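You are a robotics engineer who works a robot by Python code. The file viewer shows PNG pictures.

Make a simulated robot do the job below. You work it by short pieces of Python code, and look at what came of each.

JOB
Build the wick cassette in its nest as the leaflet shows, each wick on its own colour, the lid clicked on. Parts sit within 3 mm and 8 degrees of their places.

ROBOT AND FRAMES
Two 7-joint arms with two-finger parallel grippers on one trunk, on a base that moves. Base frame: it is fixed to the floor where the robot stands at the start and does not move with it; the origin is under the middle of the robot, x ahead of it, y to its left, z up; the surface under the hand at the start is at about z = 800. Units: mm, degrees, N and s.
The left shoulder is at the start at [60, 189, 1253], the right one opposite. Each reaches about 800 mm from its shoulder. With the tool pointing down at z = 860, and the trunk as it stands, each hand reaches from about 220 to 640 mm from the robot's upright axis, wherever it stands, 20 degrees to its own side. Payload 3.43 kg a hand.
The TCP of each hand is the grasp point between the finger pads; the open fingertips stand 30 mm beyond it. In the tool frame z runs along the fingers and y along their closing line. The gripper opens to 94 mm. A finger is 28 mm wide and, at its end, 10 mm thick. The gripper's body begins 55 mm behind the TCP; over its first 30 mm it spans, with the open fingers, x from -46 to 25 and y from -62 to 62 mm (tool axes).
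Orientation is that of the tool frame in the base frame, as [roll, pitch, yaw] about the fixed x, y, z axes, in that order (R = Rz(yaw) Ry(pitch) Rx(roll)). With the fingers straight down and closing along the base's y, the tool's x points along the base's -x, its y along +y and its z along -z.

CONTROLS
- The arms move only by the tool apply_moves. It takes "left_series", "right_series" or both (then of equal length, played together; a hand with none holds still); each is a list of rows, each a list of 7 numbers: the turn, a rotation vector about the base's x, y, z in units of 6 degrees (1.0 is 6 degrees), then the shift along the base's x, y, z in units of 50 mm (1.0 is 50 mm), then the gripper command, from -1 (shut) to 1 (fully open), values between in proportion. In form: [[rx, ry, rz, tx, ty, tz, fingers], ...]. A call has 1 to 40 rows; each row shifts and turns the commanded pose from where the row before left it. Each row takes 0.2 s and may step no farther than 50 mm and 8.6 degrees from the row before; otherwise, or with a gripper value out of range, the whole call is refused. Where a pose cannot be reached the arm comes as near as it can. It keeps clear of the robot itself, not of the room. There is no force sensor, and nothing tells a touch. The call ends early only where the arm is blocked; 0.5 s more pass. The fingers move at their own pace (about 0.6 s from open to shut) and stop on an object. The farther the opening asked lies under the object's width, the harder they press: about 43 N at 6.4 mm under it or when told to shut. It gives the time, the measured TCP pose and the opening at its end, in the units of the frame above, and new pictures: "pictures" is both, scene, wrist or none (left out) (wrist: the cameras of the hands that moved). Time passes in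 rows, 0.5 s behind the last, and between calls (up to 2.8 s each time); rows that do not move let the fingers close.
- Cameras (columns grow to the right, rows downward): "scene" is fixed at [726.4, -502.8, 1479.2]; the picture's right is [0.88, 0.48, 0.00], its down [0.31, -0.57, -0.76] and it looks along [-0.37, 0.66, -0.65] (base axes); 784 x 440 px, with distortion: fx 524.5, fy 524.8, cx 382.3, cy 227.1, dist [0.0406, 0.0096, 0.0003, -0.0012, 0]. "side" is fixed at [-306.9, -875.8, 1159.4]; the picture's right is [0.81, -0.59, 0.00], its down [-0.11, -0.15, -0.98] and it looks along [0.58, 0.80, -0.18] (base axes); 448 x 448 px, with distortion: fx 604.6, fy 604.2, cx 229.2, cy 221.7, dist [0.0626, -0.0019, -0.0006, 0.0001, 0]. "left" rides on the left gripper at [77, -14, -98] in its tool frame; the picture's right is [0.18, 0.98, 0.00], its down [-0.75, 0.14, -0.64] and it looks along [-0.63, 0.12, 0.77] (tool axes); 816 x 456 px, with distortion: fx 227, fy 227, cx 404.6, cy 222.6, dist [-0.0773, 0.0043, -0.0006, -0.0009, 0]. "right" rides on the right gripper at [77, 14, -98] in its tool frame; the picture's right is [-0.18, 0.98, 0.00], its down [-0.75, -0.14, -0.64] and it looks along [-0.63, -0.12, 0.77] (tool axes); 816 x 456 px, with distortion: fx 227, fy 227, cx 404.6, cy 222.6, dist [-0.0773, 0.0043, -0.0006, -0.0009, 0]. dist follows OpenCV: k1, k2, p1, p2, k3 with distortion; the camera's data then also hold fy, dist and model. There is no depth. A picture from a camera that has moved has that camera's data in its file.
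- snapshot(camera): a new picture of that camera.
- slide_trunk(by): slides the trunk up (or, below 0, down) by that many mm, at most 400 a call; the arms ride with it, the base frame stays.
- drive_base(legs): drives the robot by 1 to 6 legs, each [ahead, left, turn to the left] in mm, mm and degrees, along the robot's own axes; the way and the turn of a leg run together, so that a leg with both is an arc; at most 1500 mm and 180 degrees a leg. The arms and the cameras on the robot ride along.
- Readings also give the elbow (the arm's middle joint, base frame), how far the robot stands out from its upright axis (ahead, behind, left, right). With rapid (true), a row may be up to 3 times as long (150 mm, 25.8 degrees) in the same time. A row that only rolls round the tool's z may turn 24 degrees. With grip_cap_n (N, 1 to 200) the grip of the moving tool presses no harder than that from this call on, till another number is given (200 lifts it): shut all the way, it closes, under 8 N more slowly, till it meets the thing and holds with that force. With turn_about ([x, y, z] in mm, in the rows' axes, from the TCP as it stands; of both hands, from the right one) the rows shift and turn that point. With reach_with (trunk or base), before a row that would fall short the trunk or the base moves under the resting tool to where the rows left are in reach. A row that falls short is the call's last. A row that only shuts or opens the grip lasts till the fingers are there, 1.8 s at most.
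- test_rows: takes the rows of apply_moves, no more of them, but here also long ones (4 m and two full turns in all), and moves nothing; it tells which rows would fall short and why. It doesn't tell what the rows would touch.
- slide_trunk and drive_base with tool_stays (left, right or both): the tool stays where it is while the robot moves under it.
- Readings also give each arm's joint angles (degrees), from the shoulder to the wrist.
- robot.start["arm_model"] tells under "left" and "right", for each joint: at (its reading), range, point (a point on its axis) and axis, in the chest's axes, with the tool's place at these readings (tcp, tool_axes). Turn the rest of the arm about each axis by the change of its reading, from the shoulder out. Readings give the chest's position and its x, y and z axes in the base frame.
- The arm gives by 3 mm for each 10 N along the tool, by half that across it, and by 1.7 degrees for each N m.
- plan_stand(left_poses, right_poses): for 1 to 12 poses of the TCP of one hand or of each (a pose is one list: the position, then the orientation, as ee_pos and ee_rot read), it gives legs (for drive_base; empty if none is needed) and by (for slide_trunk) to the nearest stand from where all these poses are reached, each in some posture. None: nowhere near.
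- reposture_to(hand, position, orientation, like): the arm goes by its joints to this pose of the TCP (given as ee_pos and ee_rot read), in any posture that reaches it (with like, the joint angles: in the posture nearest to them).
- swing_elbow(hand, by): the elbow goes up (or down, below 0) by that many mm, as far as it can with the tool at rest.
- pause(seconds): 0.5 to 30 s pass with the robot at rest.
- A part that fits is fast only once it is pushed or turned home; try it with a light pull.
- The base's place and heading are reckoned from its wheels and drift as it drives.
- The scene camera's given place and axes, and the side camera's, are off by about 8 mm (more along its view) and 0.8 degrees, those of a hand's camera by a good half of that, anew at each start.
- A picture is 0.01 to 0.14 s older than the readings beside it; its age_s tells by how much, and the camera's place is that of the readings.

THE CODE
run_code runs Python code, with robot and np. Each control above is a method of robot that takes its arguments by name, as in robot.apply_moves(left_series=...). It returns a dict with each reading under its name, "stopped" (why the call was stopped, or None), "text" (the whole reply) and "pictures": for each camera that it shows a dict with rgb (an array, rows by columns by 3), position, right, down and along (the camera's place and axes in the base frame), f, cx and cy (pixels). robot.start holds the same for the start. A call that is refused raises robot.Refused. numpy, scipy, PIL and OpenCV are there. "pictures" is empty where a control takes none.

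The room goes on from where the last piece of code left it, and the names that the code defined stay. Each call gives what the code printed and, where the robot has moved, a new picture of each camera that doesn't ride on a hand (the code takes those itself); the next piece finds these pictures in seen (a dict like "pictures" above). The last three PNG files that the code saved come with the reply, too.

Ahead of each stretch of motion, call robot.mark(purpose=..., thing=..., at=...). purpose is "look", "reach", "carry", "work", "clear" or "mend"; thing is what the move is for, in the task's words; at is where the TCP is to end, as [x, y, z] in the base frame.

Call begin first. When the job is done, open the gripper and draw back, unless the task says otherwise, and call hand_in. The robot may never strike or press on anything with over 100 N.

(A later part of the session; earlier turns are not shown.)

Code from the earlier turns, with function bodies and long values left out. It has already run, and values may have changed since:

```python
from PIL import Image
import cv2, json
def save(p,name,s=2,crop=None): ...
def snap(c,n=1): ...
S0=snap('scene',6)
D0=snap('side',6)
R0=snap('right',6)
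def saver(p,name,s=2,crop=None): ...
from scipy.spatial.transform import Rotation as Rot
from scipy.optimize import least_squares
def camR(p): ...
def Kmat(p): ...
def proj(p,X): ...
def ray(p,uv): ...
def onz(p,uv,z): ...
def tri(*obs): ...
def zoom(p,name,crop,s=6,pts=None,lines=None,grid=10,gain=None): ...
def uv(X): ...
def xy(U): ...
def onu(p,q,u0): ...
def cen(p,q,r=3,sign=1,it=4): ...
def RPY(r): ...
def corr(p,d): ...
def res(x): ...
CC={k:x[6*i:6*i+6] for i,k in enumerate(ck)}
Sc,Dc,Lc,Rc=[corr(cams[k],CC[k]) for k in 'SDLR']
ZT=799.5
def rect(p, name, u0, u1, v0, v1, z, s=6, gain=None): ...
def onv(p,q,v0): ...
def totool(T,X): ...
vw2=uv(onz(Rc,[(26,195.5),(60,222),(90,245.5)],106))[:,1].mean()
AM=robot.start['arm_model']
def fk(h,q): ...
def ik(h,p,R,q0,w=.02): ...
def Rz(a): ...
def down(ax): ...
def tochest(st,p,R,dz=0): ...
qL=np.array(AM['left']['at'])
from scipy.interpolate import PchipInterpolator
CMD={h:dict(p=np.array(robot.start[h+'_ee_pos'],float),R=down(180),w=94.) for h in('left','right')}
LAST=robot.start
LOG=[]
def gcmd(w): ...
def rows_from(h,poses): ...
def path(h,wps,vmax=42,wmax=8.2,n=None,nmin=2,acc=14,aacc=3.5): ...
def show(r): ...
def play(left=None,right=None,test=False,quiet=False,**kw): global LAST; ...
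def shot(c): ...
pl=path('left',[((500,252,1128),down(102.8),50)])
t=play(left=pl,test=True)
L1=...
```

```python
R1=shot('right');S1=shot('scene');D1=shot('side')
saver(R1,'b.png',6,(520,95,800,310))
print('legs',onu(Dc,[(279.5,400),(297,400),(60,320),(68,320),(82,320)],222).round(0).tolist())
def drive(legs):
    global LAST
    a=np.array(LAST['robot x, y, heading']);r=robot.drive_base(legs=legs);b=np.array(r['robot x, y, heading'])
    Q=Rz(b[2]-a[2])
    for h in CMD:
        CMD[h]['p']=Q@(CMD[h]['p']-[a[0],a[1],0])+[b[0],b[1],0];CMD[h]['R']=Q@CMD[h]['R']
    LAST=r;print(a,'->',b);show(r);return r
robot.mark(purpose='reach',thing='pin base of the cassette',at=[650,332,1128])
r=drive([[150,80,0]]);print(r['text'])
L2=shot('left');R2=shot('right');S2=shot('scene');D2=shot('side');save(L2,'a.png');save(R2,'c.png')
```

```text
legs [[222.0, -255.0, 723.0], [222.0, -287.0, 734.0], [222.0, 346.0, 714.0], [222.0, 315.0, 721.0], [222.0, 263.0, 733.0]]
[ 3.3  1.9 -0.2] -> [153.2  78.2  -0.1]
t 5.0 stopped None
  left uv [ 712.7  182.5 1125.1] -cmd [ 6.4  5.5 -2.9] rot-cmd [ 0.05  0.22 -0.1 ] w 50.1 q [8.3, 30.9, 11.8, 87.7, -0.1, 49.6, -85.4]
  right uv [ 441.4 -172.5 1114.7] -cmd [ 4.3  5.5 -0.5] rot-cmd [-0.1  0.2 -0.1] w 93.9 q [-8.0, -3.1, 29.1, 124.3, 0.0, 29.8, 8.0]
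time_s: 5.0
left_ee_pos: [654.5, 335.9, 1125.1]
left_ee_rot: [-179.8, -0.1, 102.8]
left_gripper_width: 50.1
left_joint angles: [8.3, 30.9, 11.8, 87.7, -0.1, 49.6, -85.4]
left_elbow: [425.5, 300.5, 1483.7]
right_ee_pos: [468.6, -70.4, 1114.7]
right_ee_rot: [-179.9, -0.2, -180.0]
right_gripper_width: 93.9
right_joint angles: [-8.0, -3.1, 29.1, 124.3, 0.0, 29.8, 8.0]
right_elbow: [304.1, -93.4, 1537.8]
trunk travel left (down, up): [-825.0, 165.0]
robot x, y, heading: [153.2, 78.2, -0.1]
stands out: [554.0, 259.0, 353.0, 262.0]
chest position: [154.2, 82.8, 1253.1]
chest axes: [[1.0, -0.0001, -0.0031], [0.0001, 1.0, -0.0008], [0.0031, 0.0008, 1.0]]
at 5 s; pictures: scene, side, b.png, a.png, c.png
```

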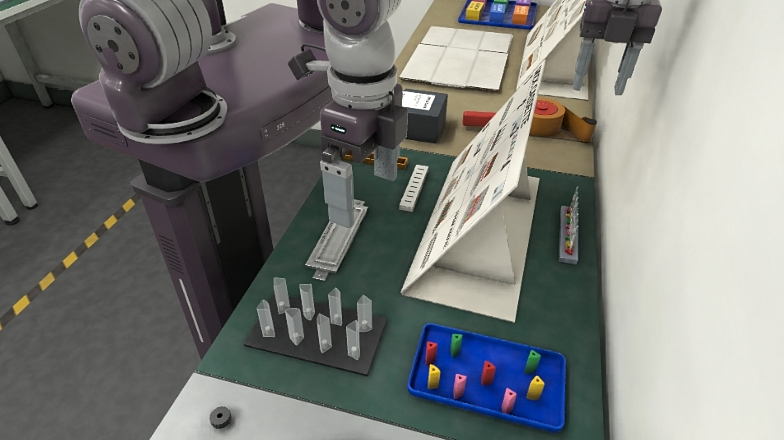

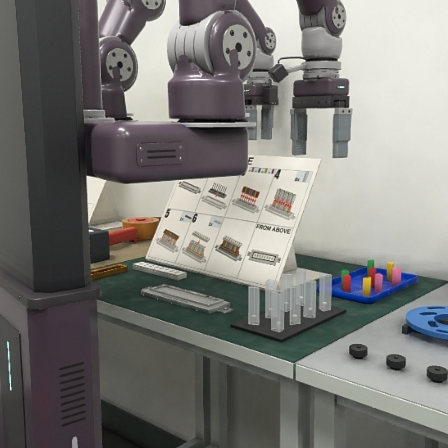

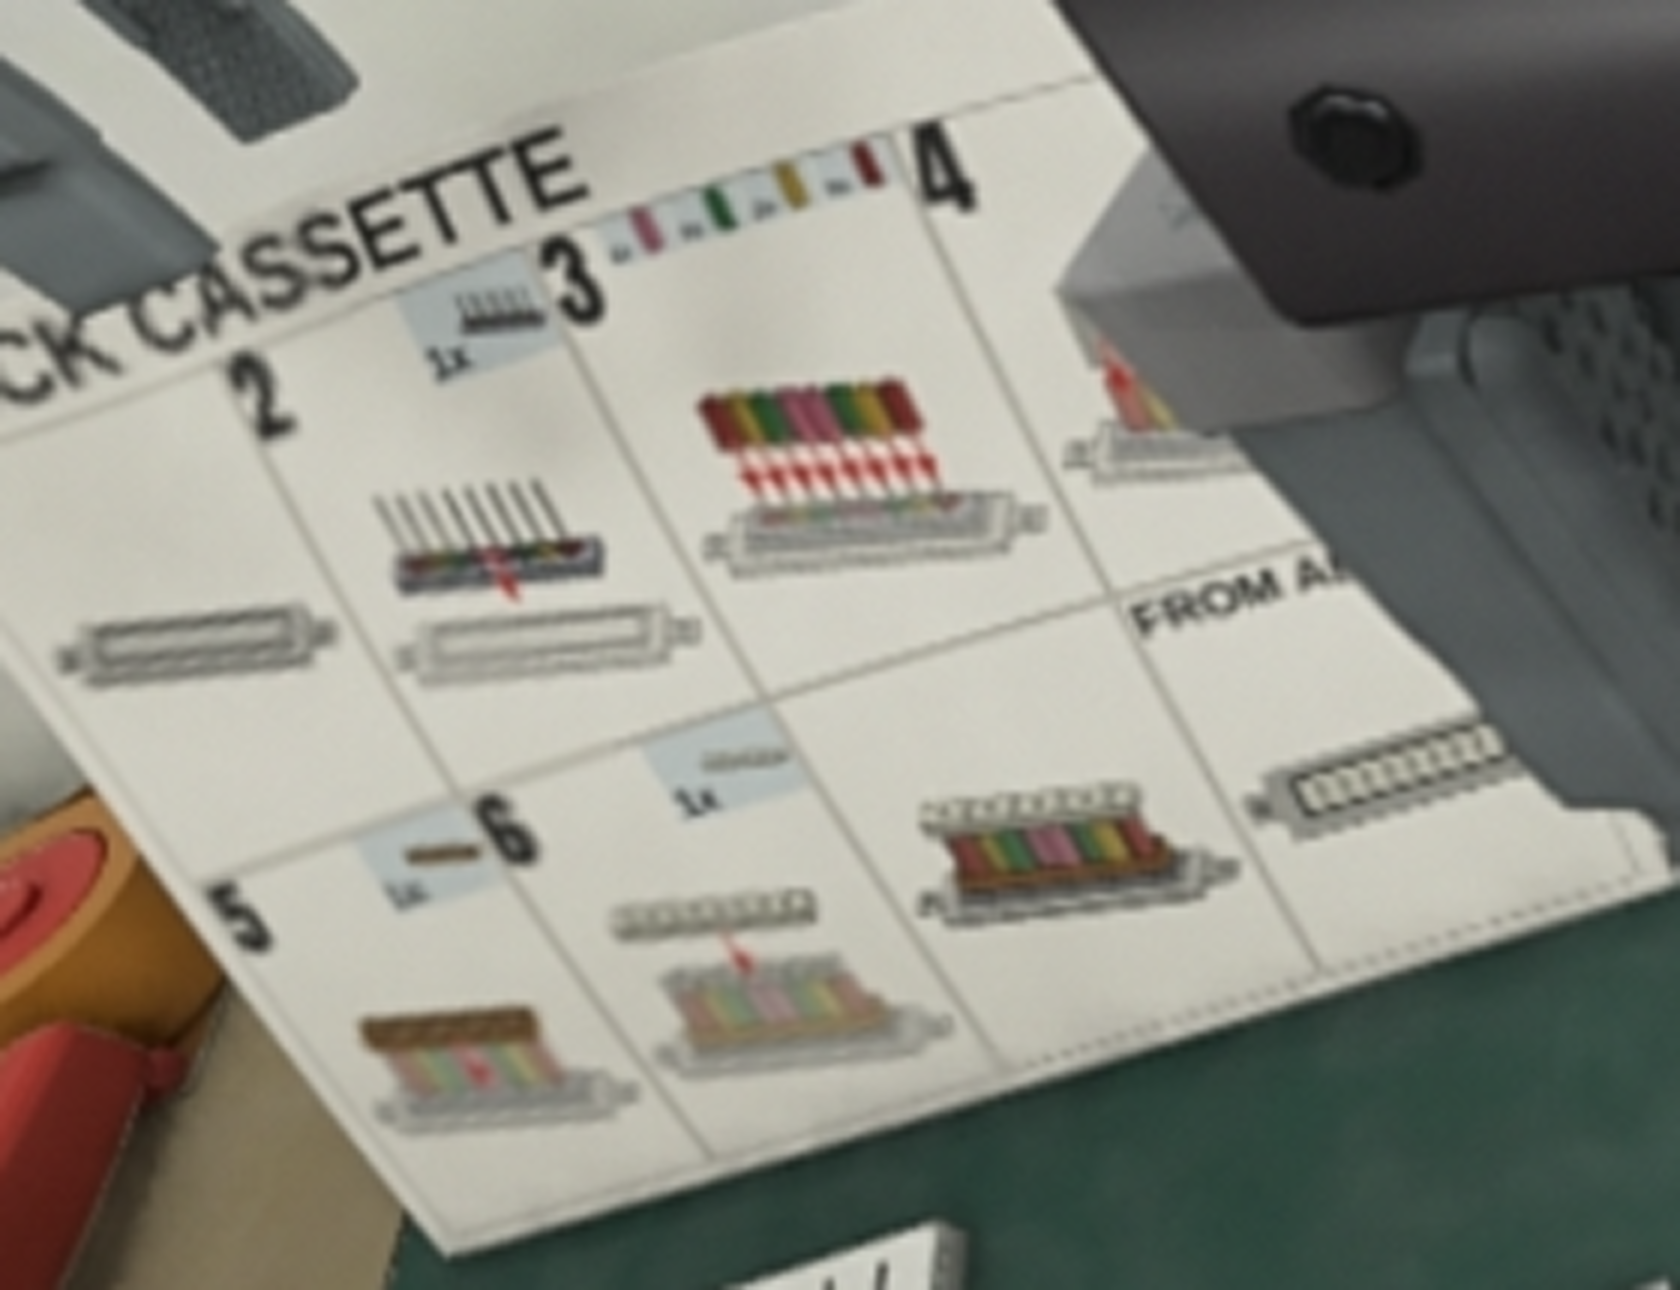

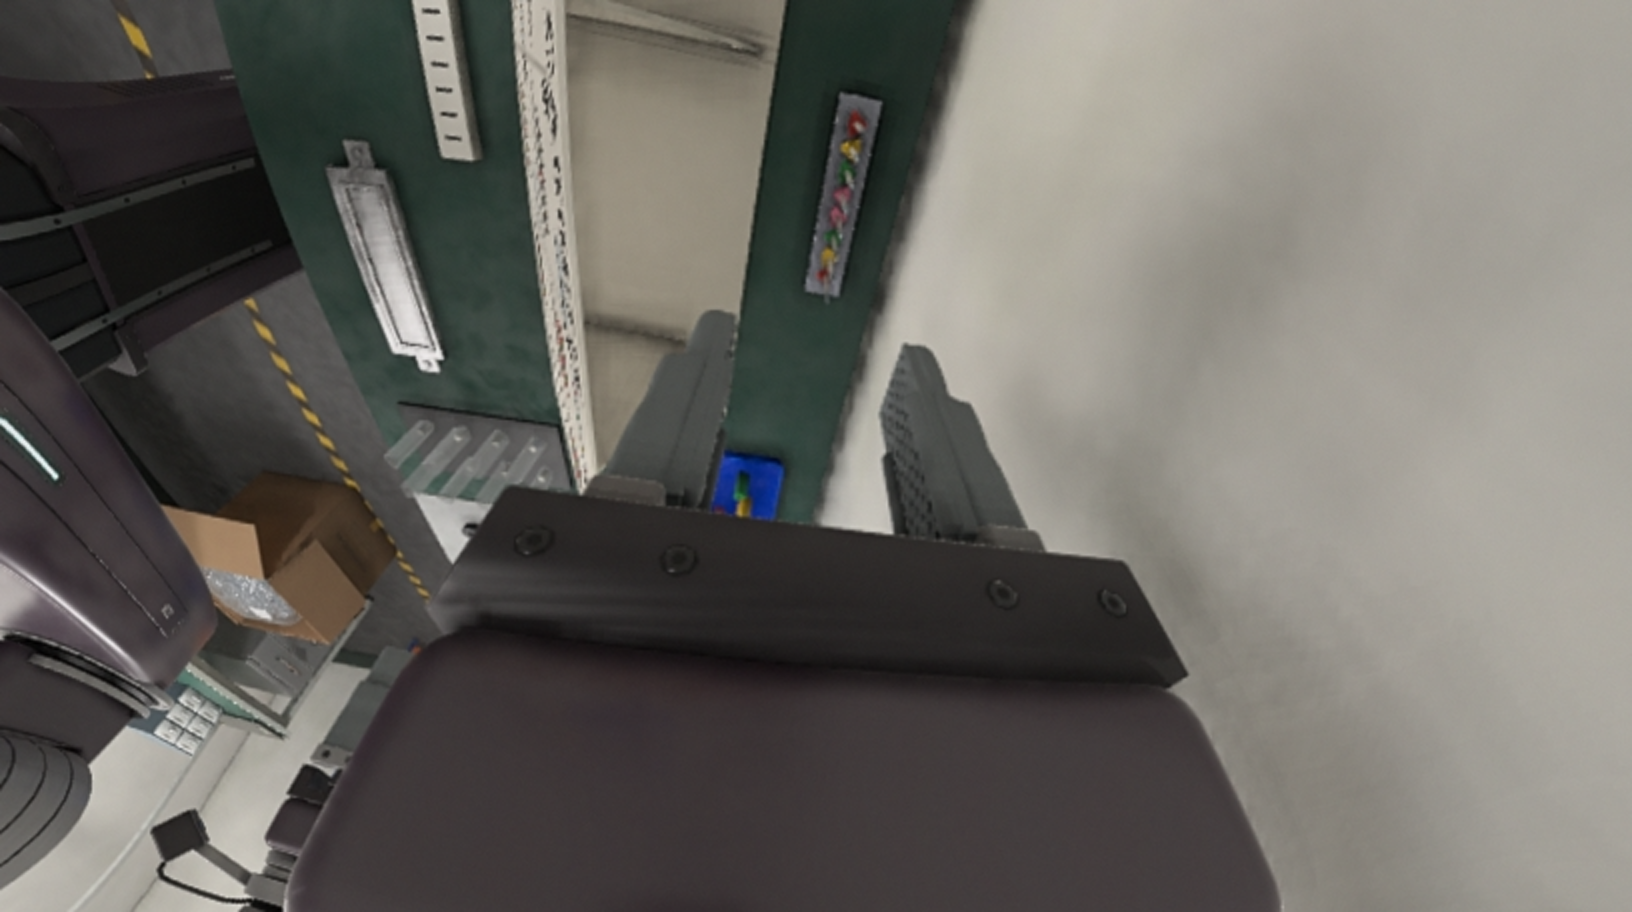

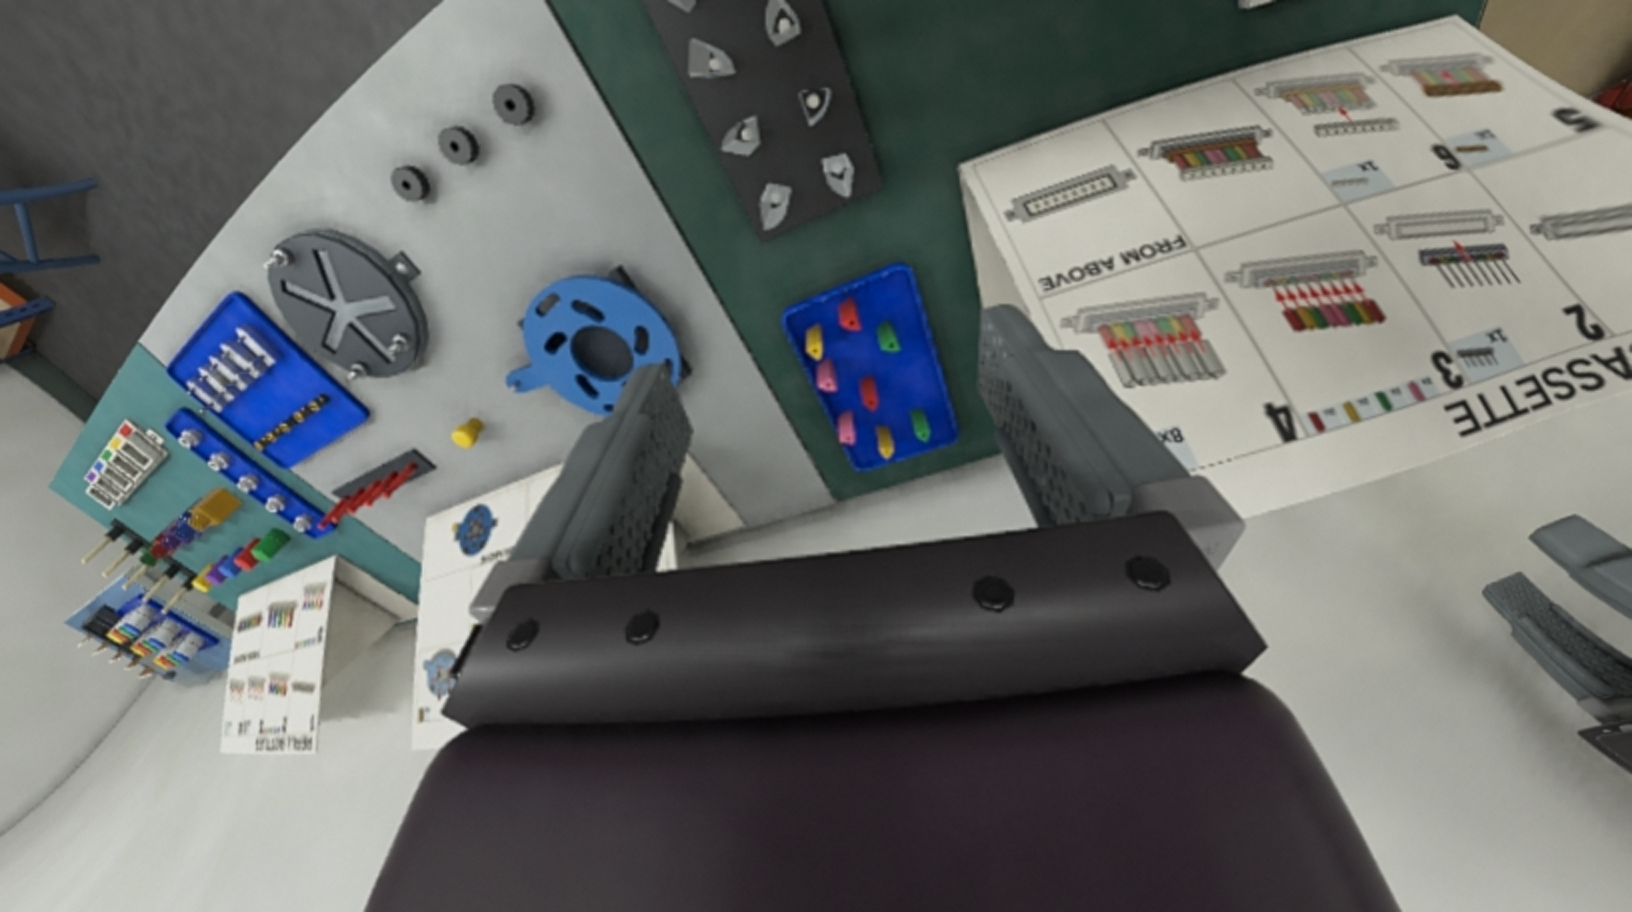

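```python
for h in CMD: CMD[h]['p']=np.array(LAST[h+'_ee_pos']);CMD[h]['R']=down(102.8) if h=='left' else down(180)
L2c=corr(L2,CC['L']);R2c=corr(R2,CC['R'])
print(L2['position'],uv(L2c['position']))
rect(L2c,'a.png',660,800,80,280,809.5,7,gain=(0,1.5))
rect(L2c,'b.png',270,440,-80,300,807.5,4)
rect(R2c,'c.png',520,740,-250,-130,844,7)
```

```text
[ 624.3  405.5 1224. ] [ 700.72  252.61 1227.83]
at 5 s; pictures: a.png, b.png, c.png
```

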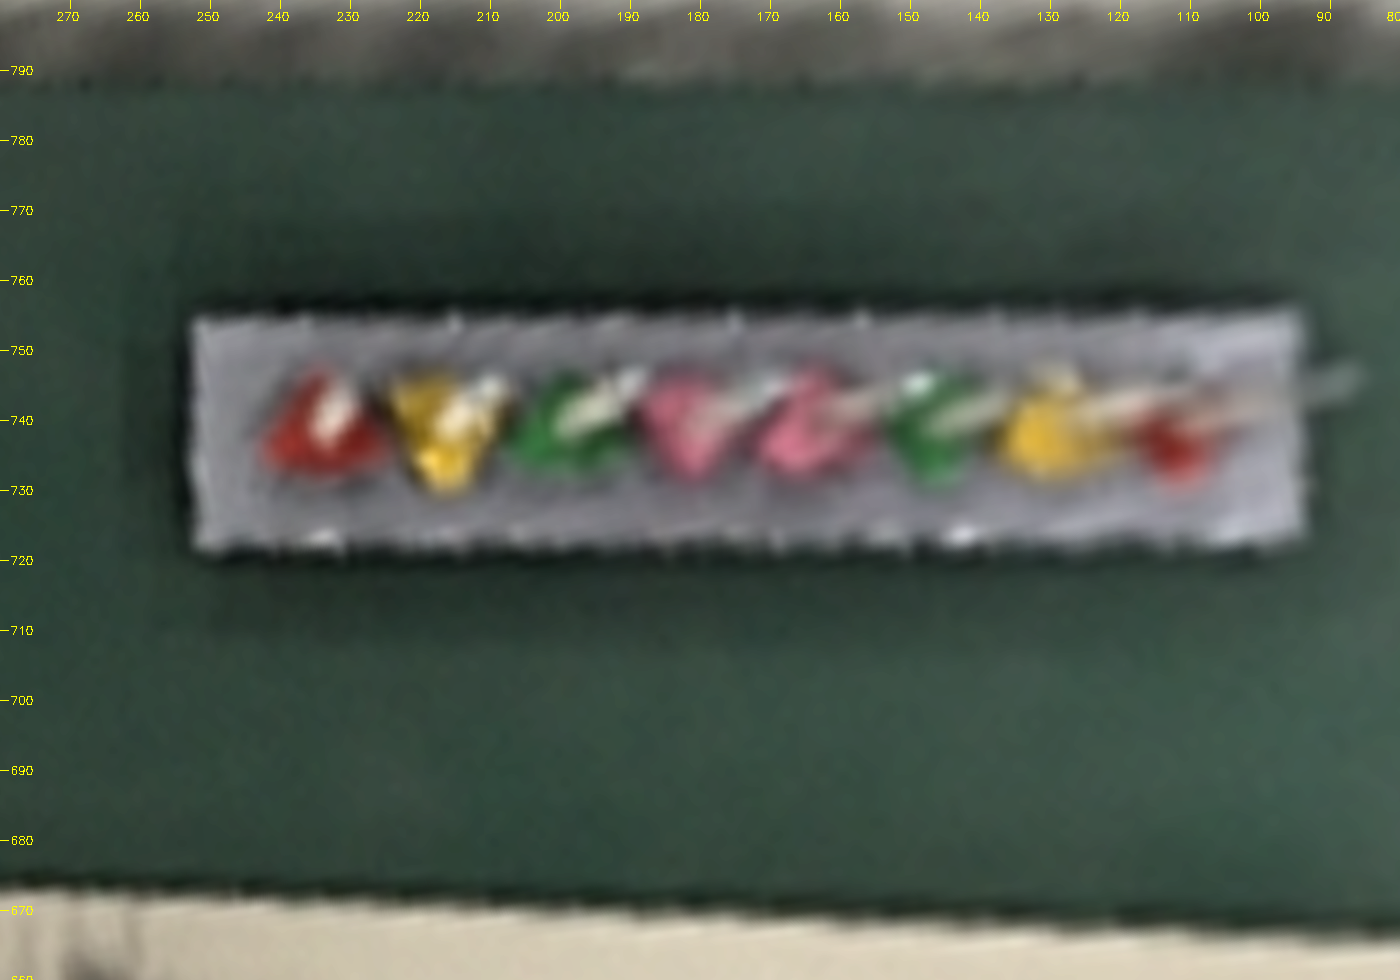

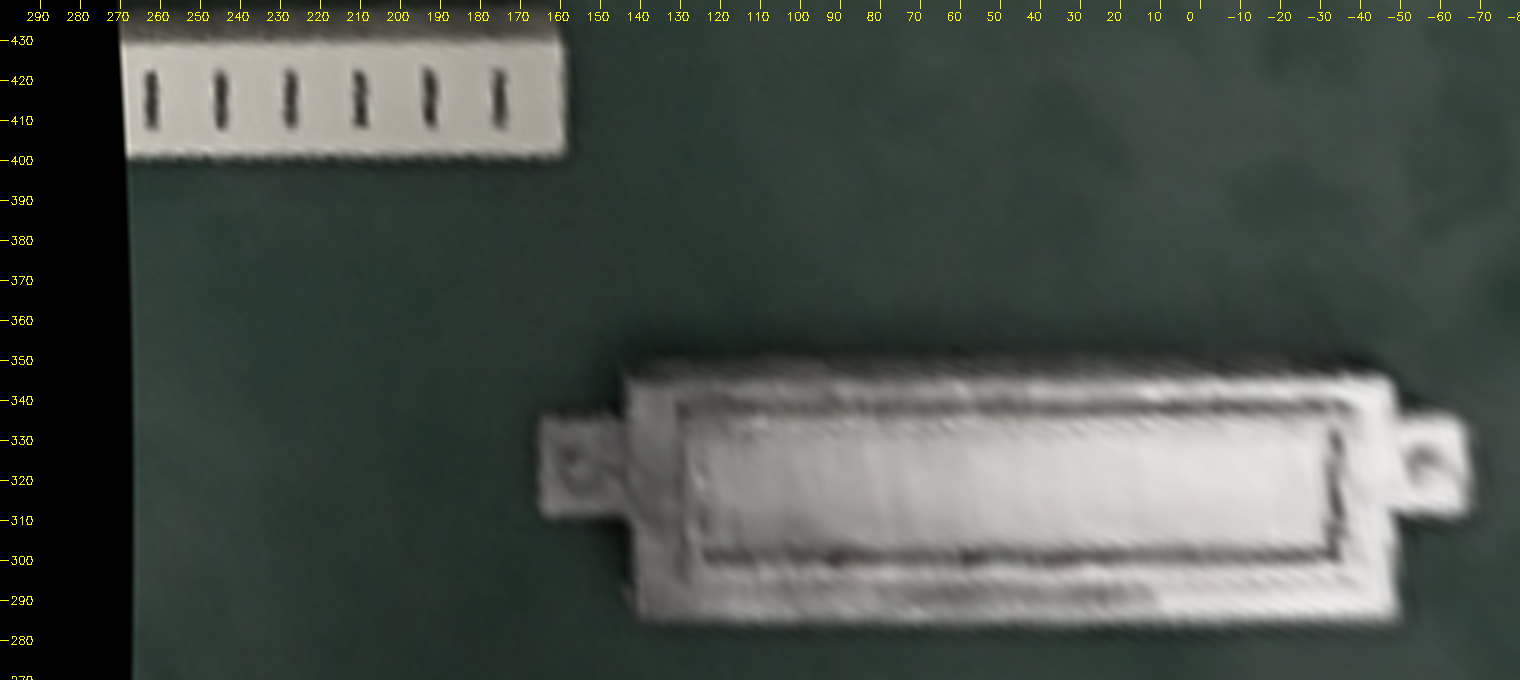

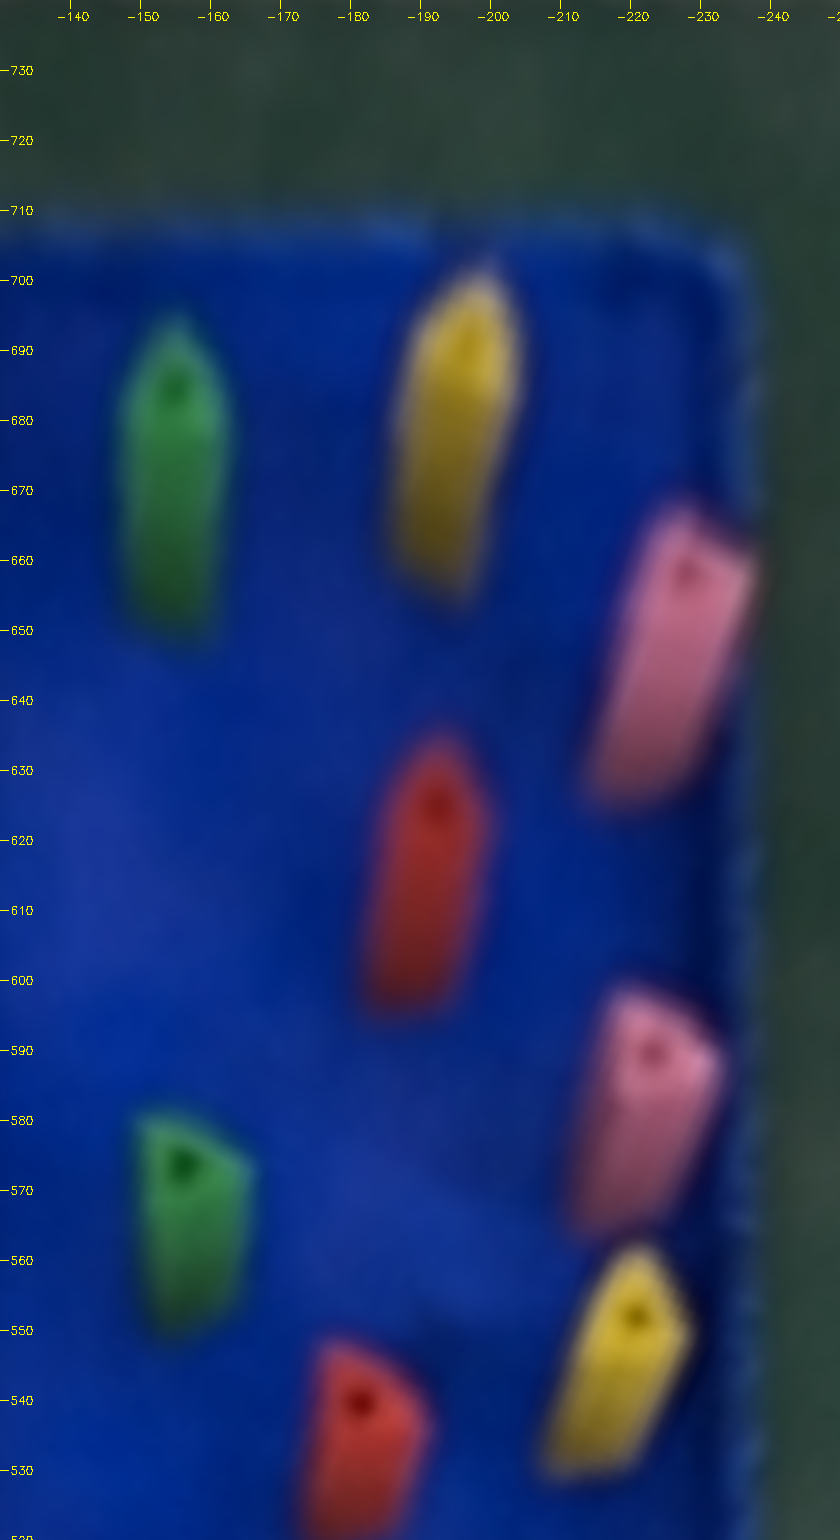

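```python
tgt=xy([737.5,174.5,915])
pl=path('left',[(xy([733,177,1060]),None,None),(tgt,down(103.2),48)])
t=play(left=pl,test=True)
if 'every row' in t:
    robot.mark(purpose='reach',thing='pin base of the cassette',at=tgt.tolist())
    r=play(left=pl);print(r['left_elbow'],r['chest position'])
    L3=shot('left');save(L3,'a.png');L3c=corr(L3,CC['L']);rect(L3c,'b.png',690,800,80,280,809.5,7,gain=(0,1.3))
```

```text
8 rows: every row is in reach
t 7.9 stopped None
  left uv [734.1 172.8 920.1] -cmd [-3.4 -1.7  5.1] rot-cmd [-0.   0.   0.1] w 48.6 q [7.5, 58.4, 18.3, 72.2, 0.0, 30.9, -84.1]
  right uv [ 439.3 -173.1 1116.2] -cmd [-2.1 -0.7  1.5] rot-cmd [-0.1  0.1  0. ] w 93.9 q [-8.0, -3.3, 29.1, 124.4, 0.0, 29.7, 8.0]
[506.5, 308.8, 1341.0] [154.2, 82.0, 1253.0]
at 8 s; pictures: scene, side, a.png, b.png
```

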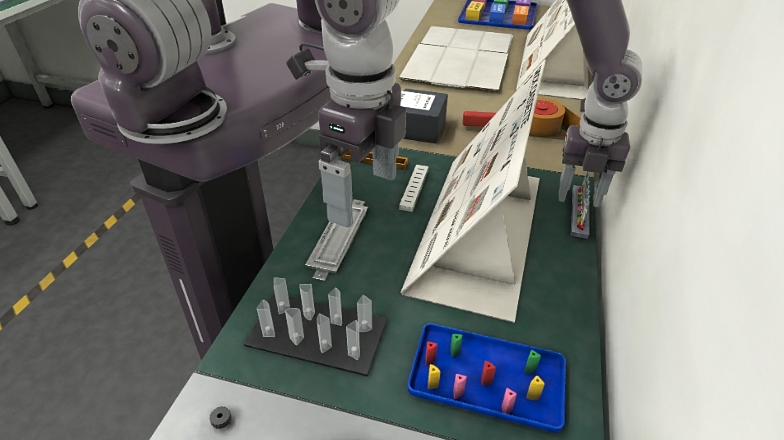

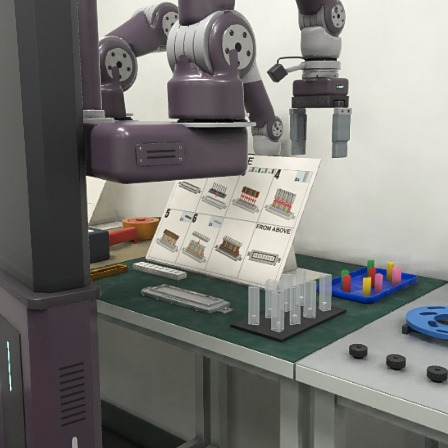

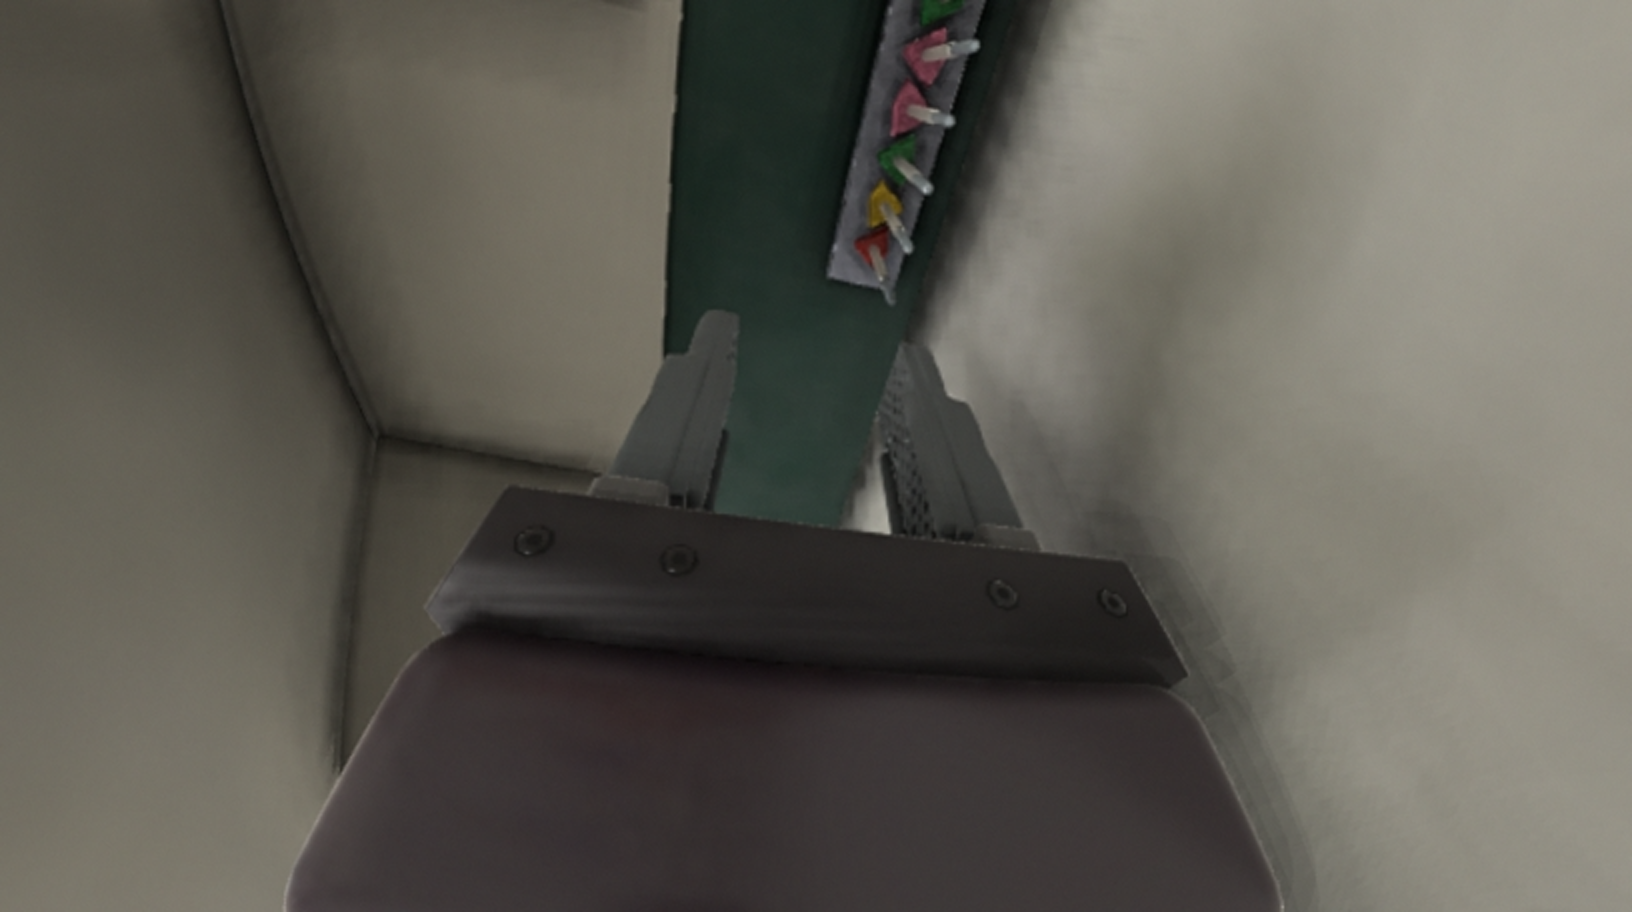

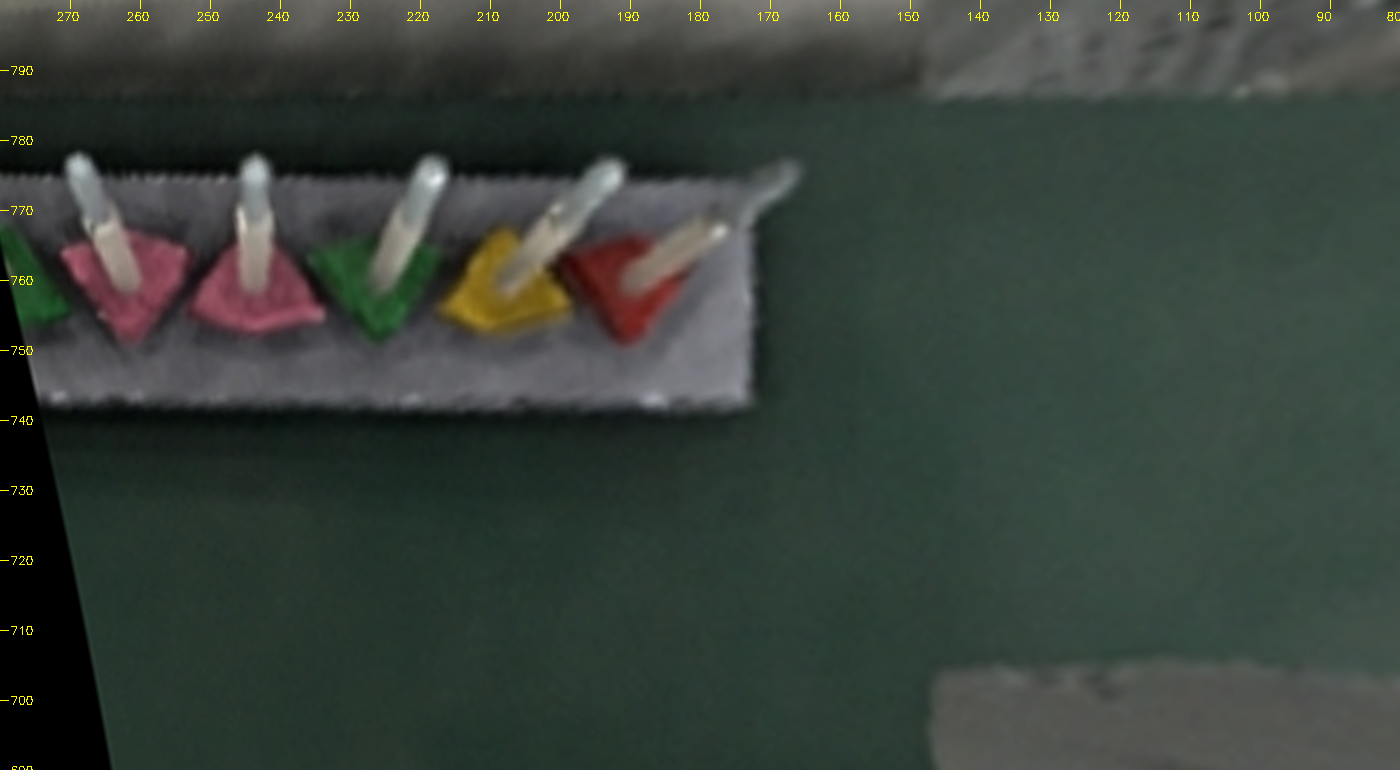

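```python
S3=shot('scene');D3=shot('side');R3=shot('right');S3c=corr(S3,CC['S']);D3c=corr(D3,CC['D'])
zoom(S3,'a.png',(545,30,665,260),6,grid=10)
d=np.abs(S3['rgb'].astype(int)-S2['rgb'].astype(int)).max(2).astype(np.uint8)
Image.fromarray(cv2.resize(np.clip(d.astype(int)*3,0,255).astype(np.uint8),None,fx=2,fy=2)).save('b.png')
zoom(L3,'c.png',(390,0,540,170),8,grid=10,gain=(0,1.5))
print(uv(L3c['position']))
```

```text
[ 720.56  244.56 1019.35]
at 8 s; pictures: a.png, b.png, c.png
```

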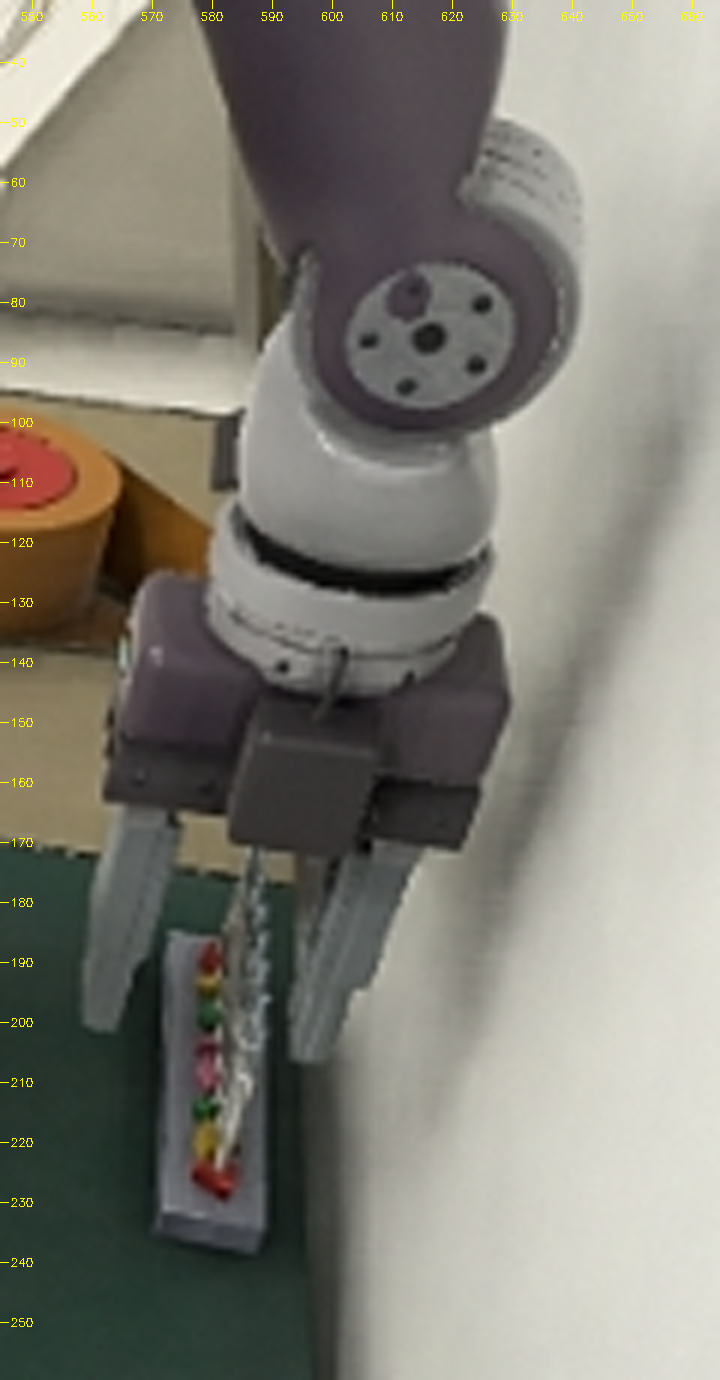

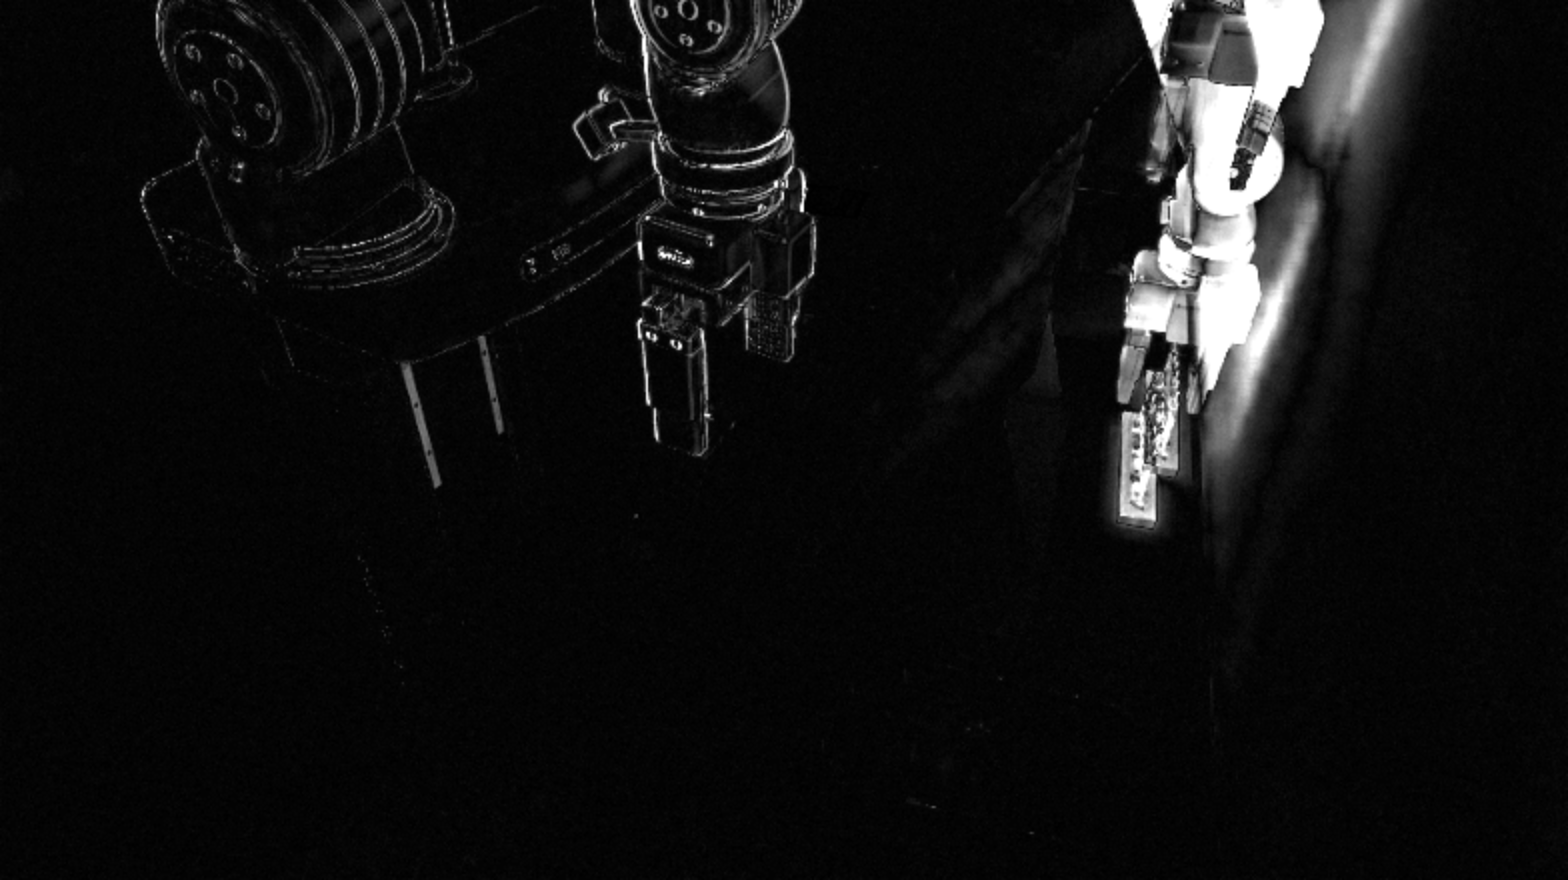

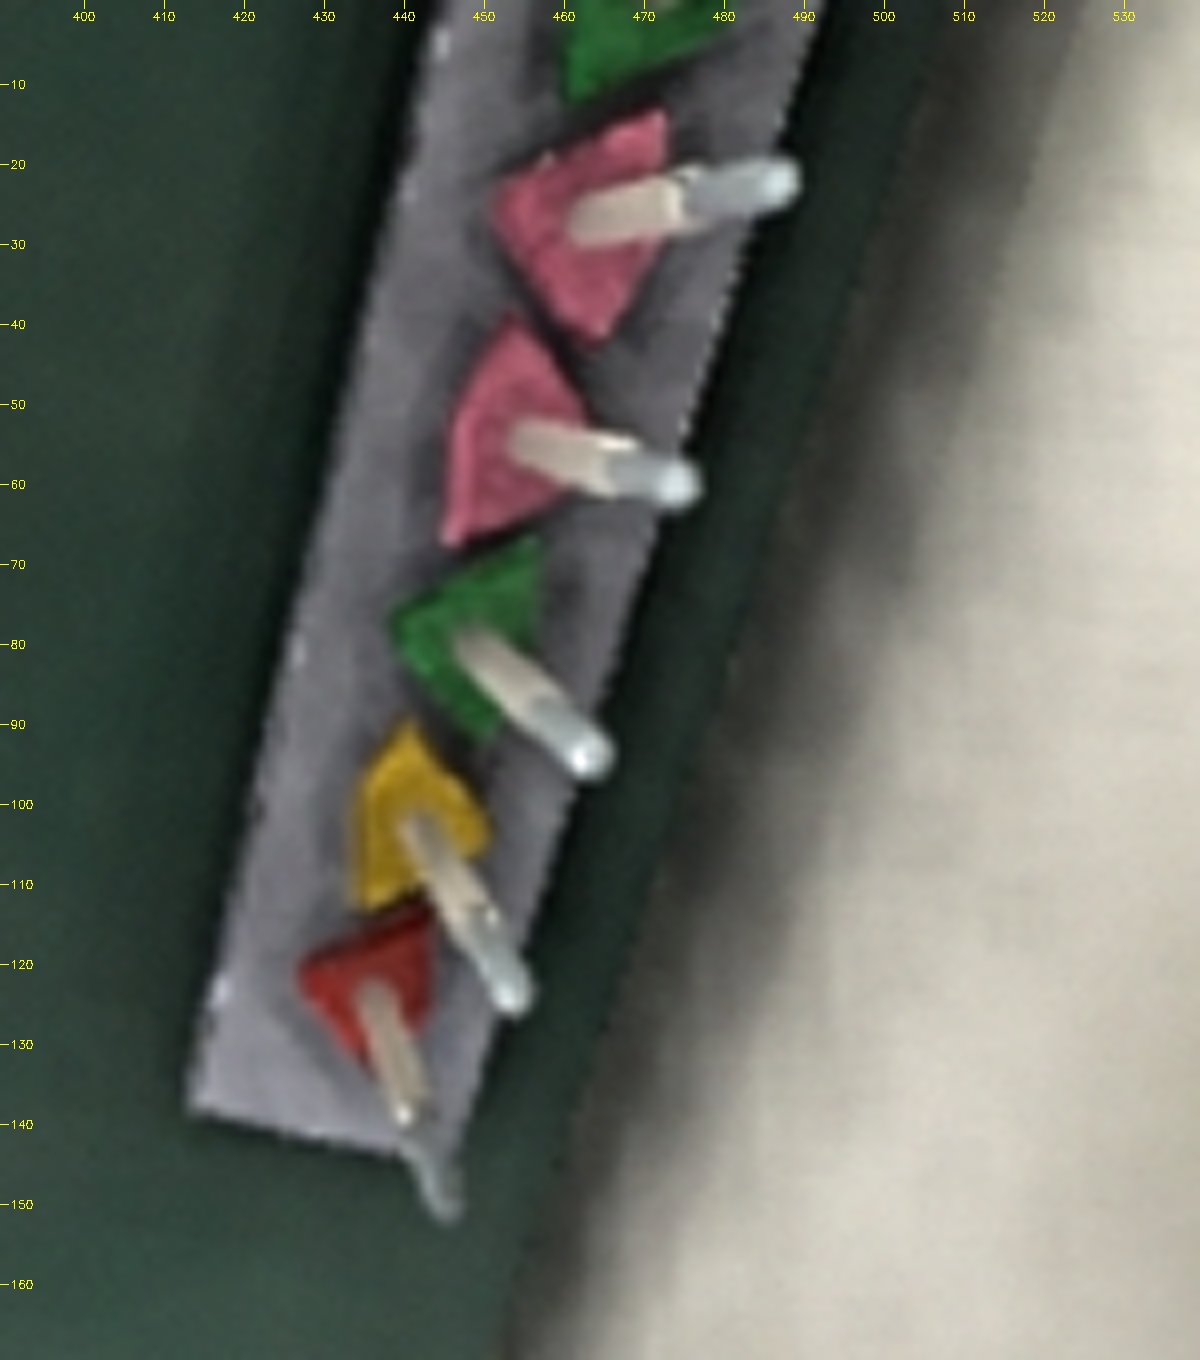

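```python
print('bottom',uv(onz(S3c,[(570.2,235),(588,238.5)],ZT)))
print('top',uv(onz(S3c,[(571.3,231),(589.3,233.7),(572.8,184.7)],809.5)))
print('L3',uv(onz(L3c,[(413,138),(446.8,145.5),(444,0),(493,0)],809.5)))
print('edge',uv(onz(L3c,[(507,0),(470,110),(453,165)],ZT)))
def wallimg(p,u,v0,v1,z0,z1,st=3):
    vv,zz=np.meshgrid(np.arange(v0,v1,st),np.arange(z1,z0,-st))
    q=proj(p,xy(np.stack([np.full(vv.shape,u,float),vv,zz],-1).reshape(-1,3))).reshape(*vv.shape,2).astype(np.float32)
    g=np.log(cv2.GaussianBlur(p['rgb'].astype(np.float32).mean(2),(0,0),1.5)+1)
    im=cv2.remap(g,q[...,0],q[...,1],cv2.INTER_LINEAR,borderValue=np.nan)
    return cv2.GaussianBlur(im,(0,0),2.5)-cv2.GaussianBlur(im,(0,0),8)
L1c=corr(L1,CC['L'])
ims=[wallimg(p,802,-250,450,830,1300) for p in (Sc,L1c,Lc,corr(R2,CC['R']))]
Image.fromarray(cv2.resize(np.clip(np.nan_to_num(np.vstack([np.hstack(ims[:2]),np.hstack(ims[2:])]))*12000+128,0,255).astype(np.uint8),None,fx=3,fy=3)).save('a.png')
```

```text
bottom [[740.43 181.64 799.5 ]
 [773.11 180.87 799.5 ]]
top [[740.13 181.89 809.5 ]
 [772.97 183.53 809.5 ]
 [740.62 338.   809.5 ]]
L3 [[742.17 173.02 809.5 ]
 [775.14 172.48 809.5 ]
 [742.16 274.31 809.5 ]
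 [775.67 282.43 809.5 ]]
edge [[788.46 286.92 799.5 ]
 [788.42 205.62 799.5 ]
 [790.58 150.17 799.5 ]]
at 8 s; pictures: a.png
```

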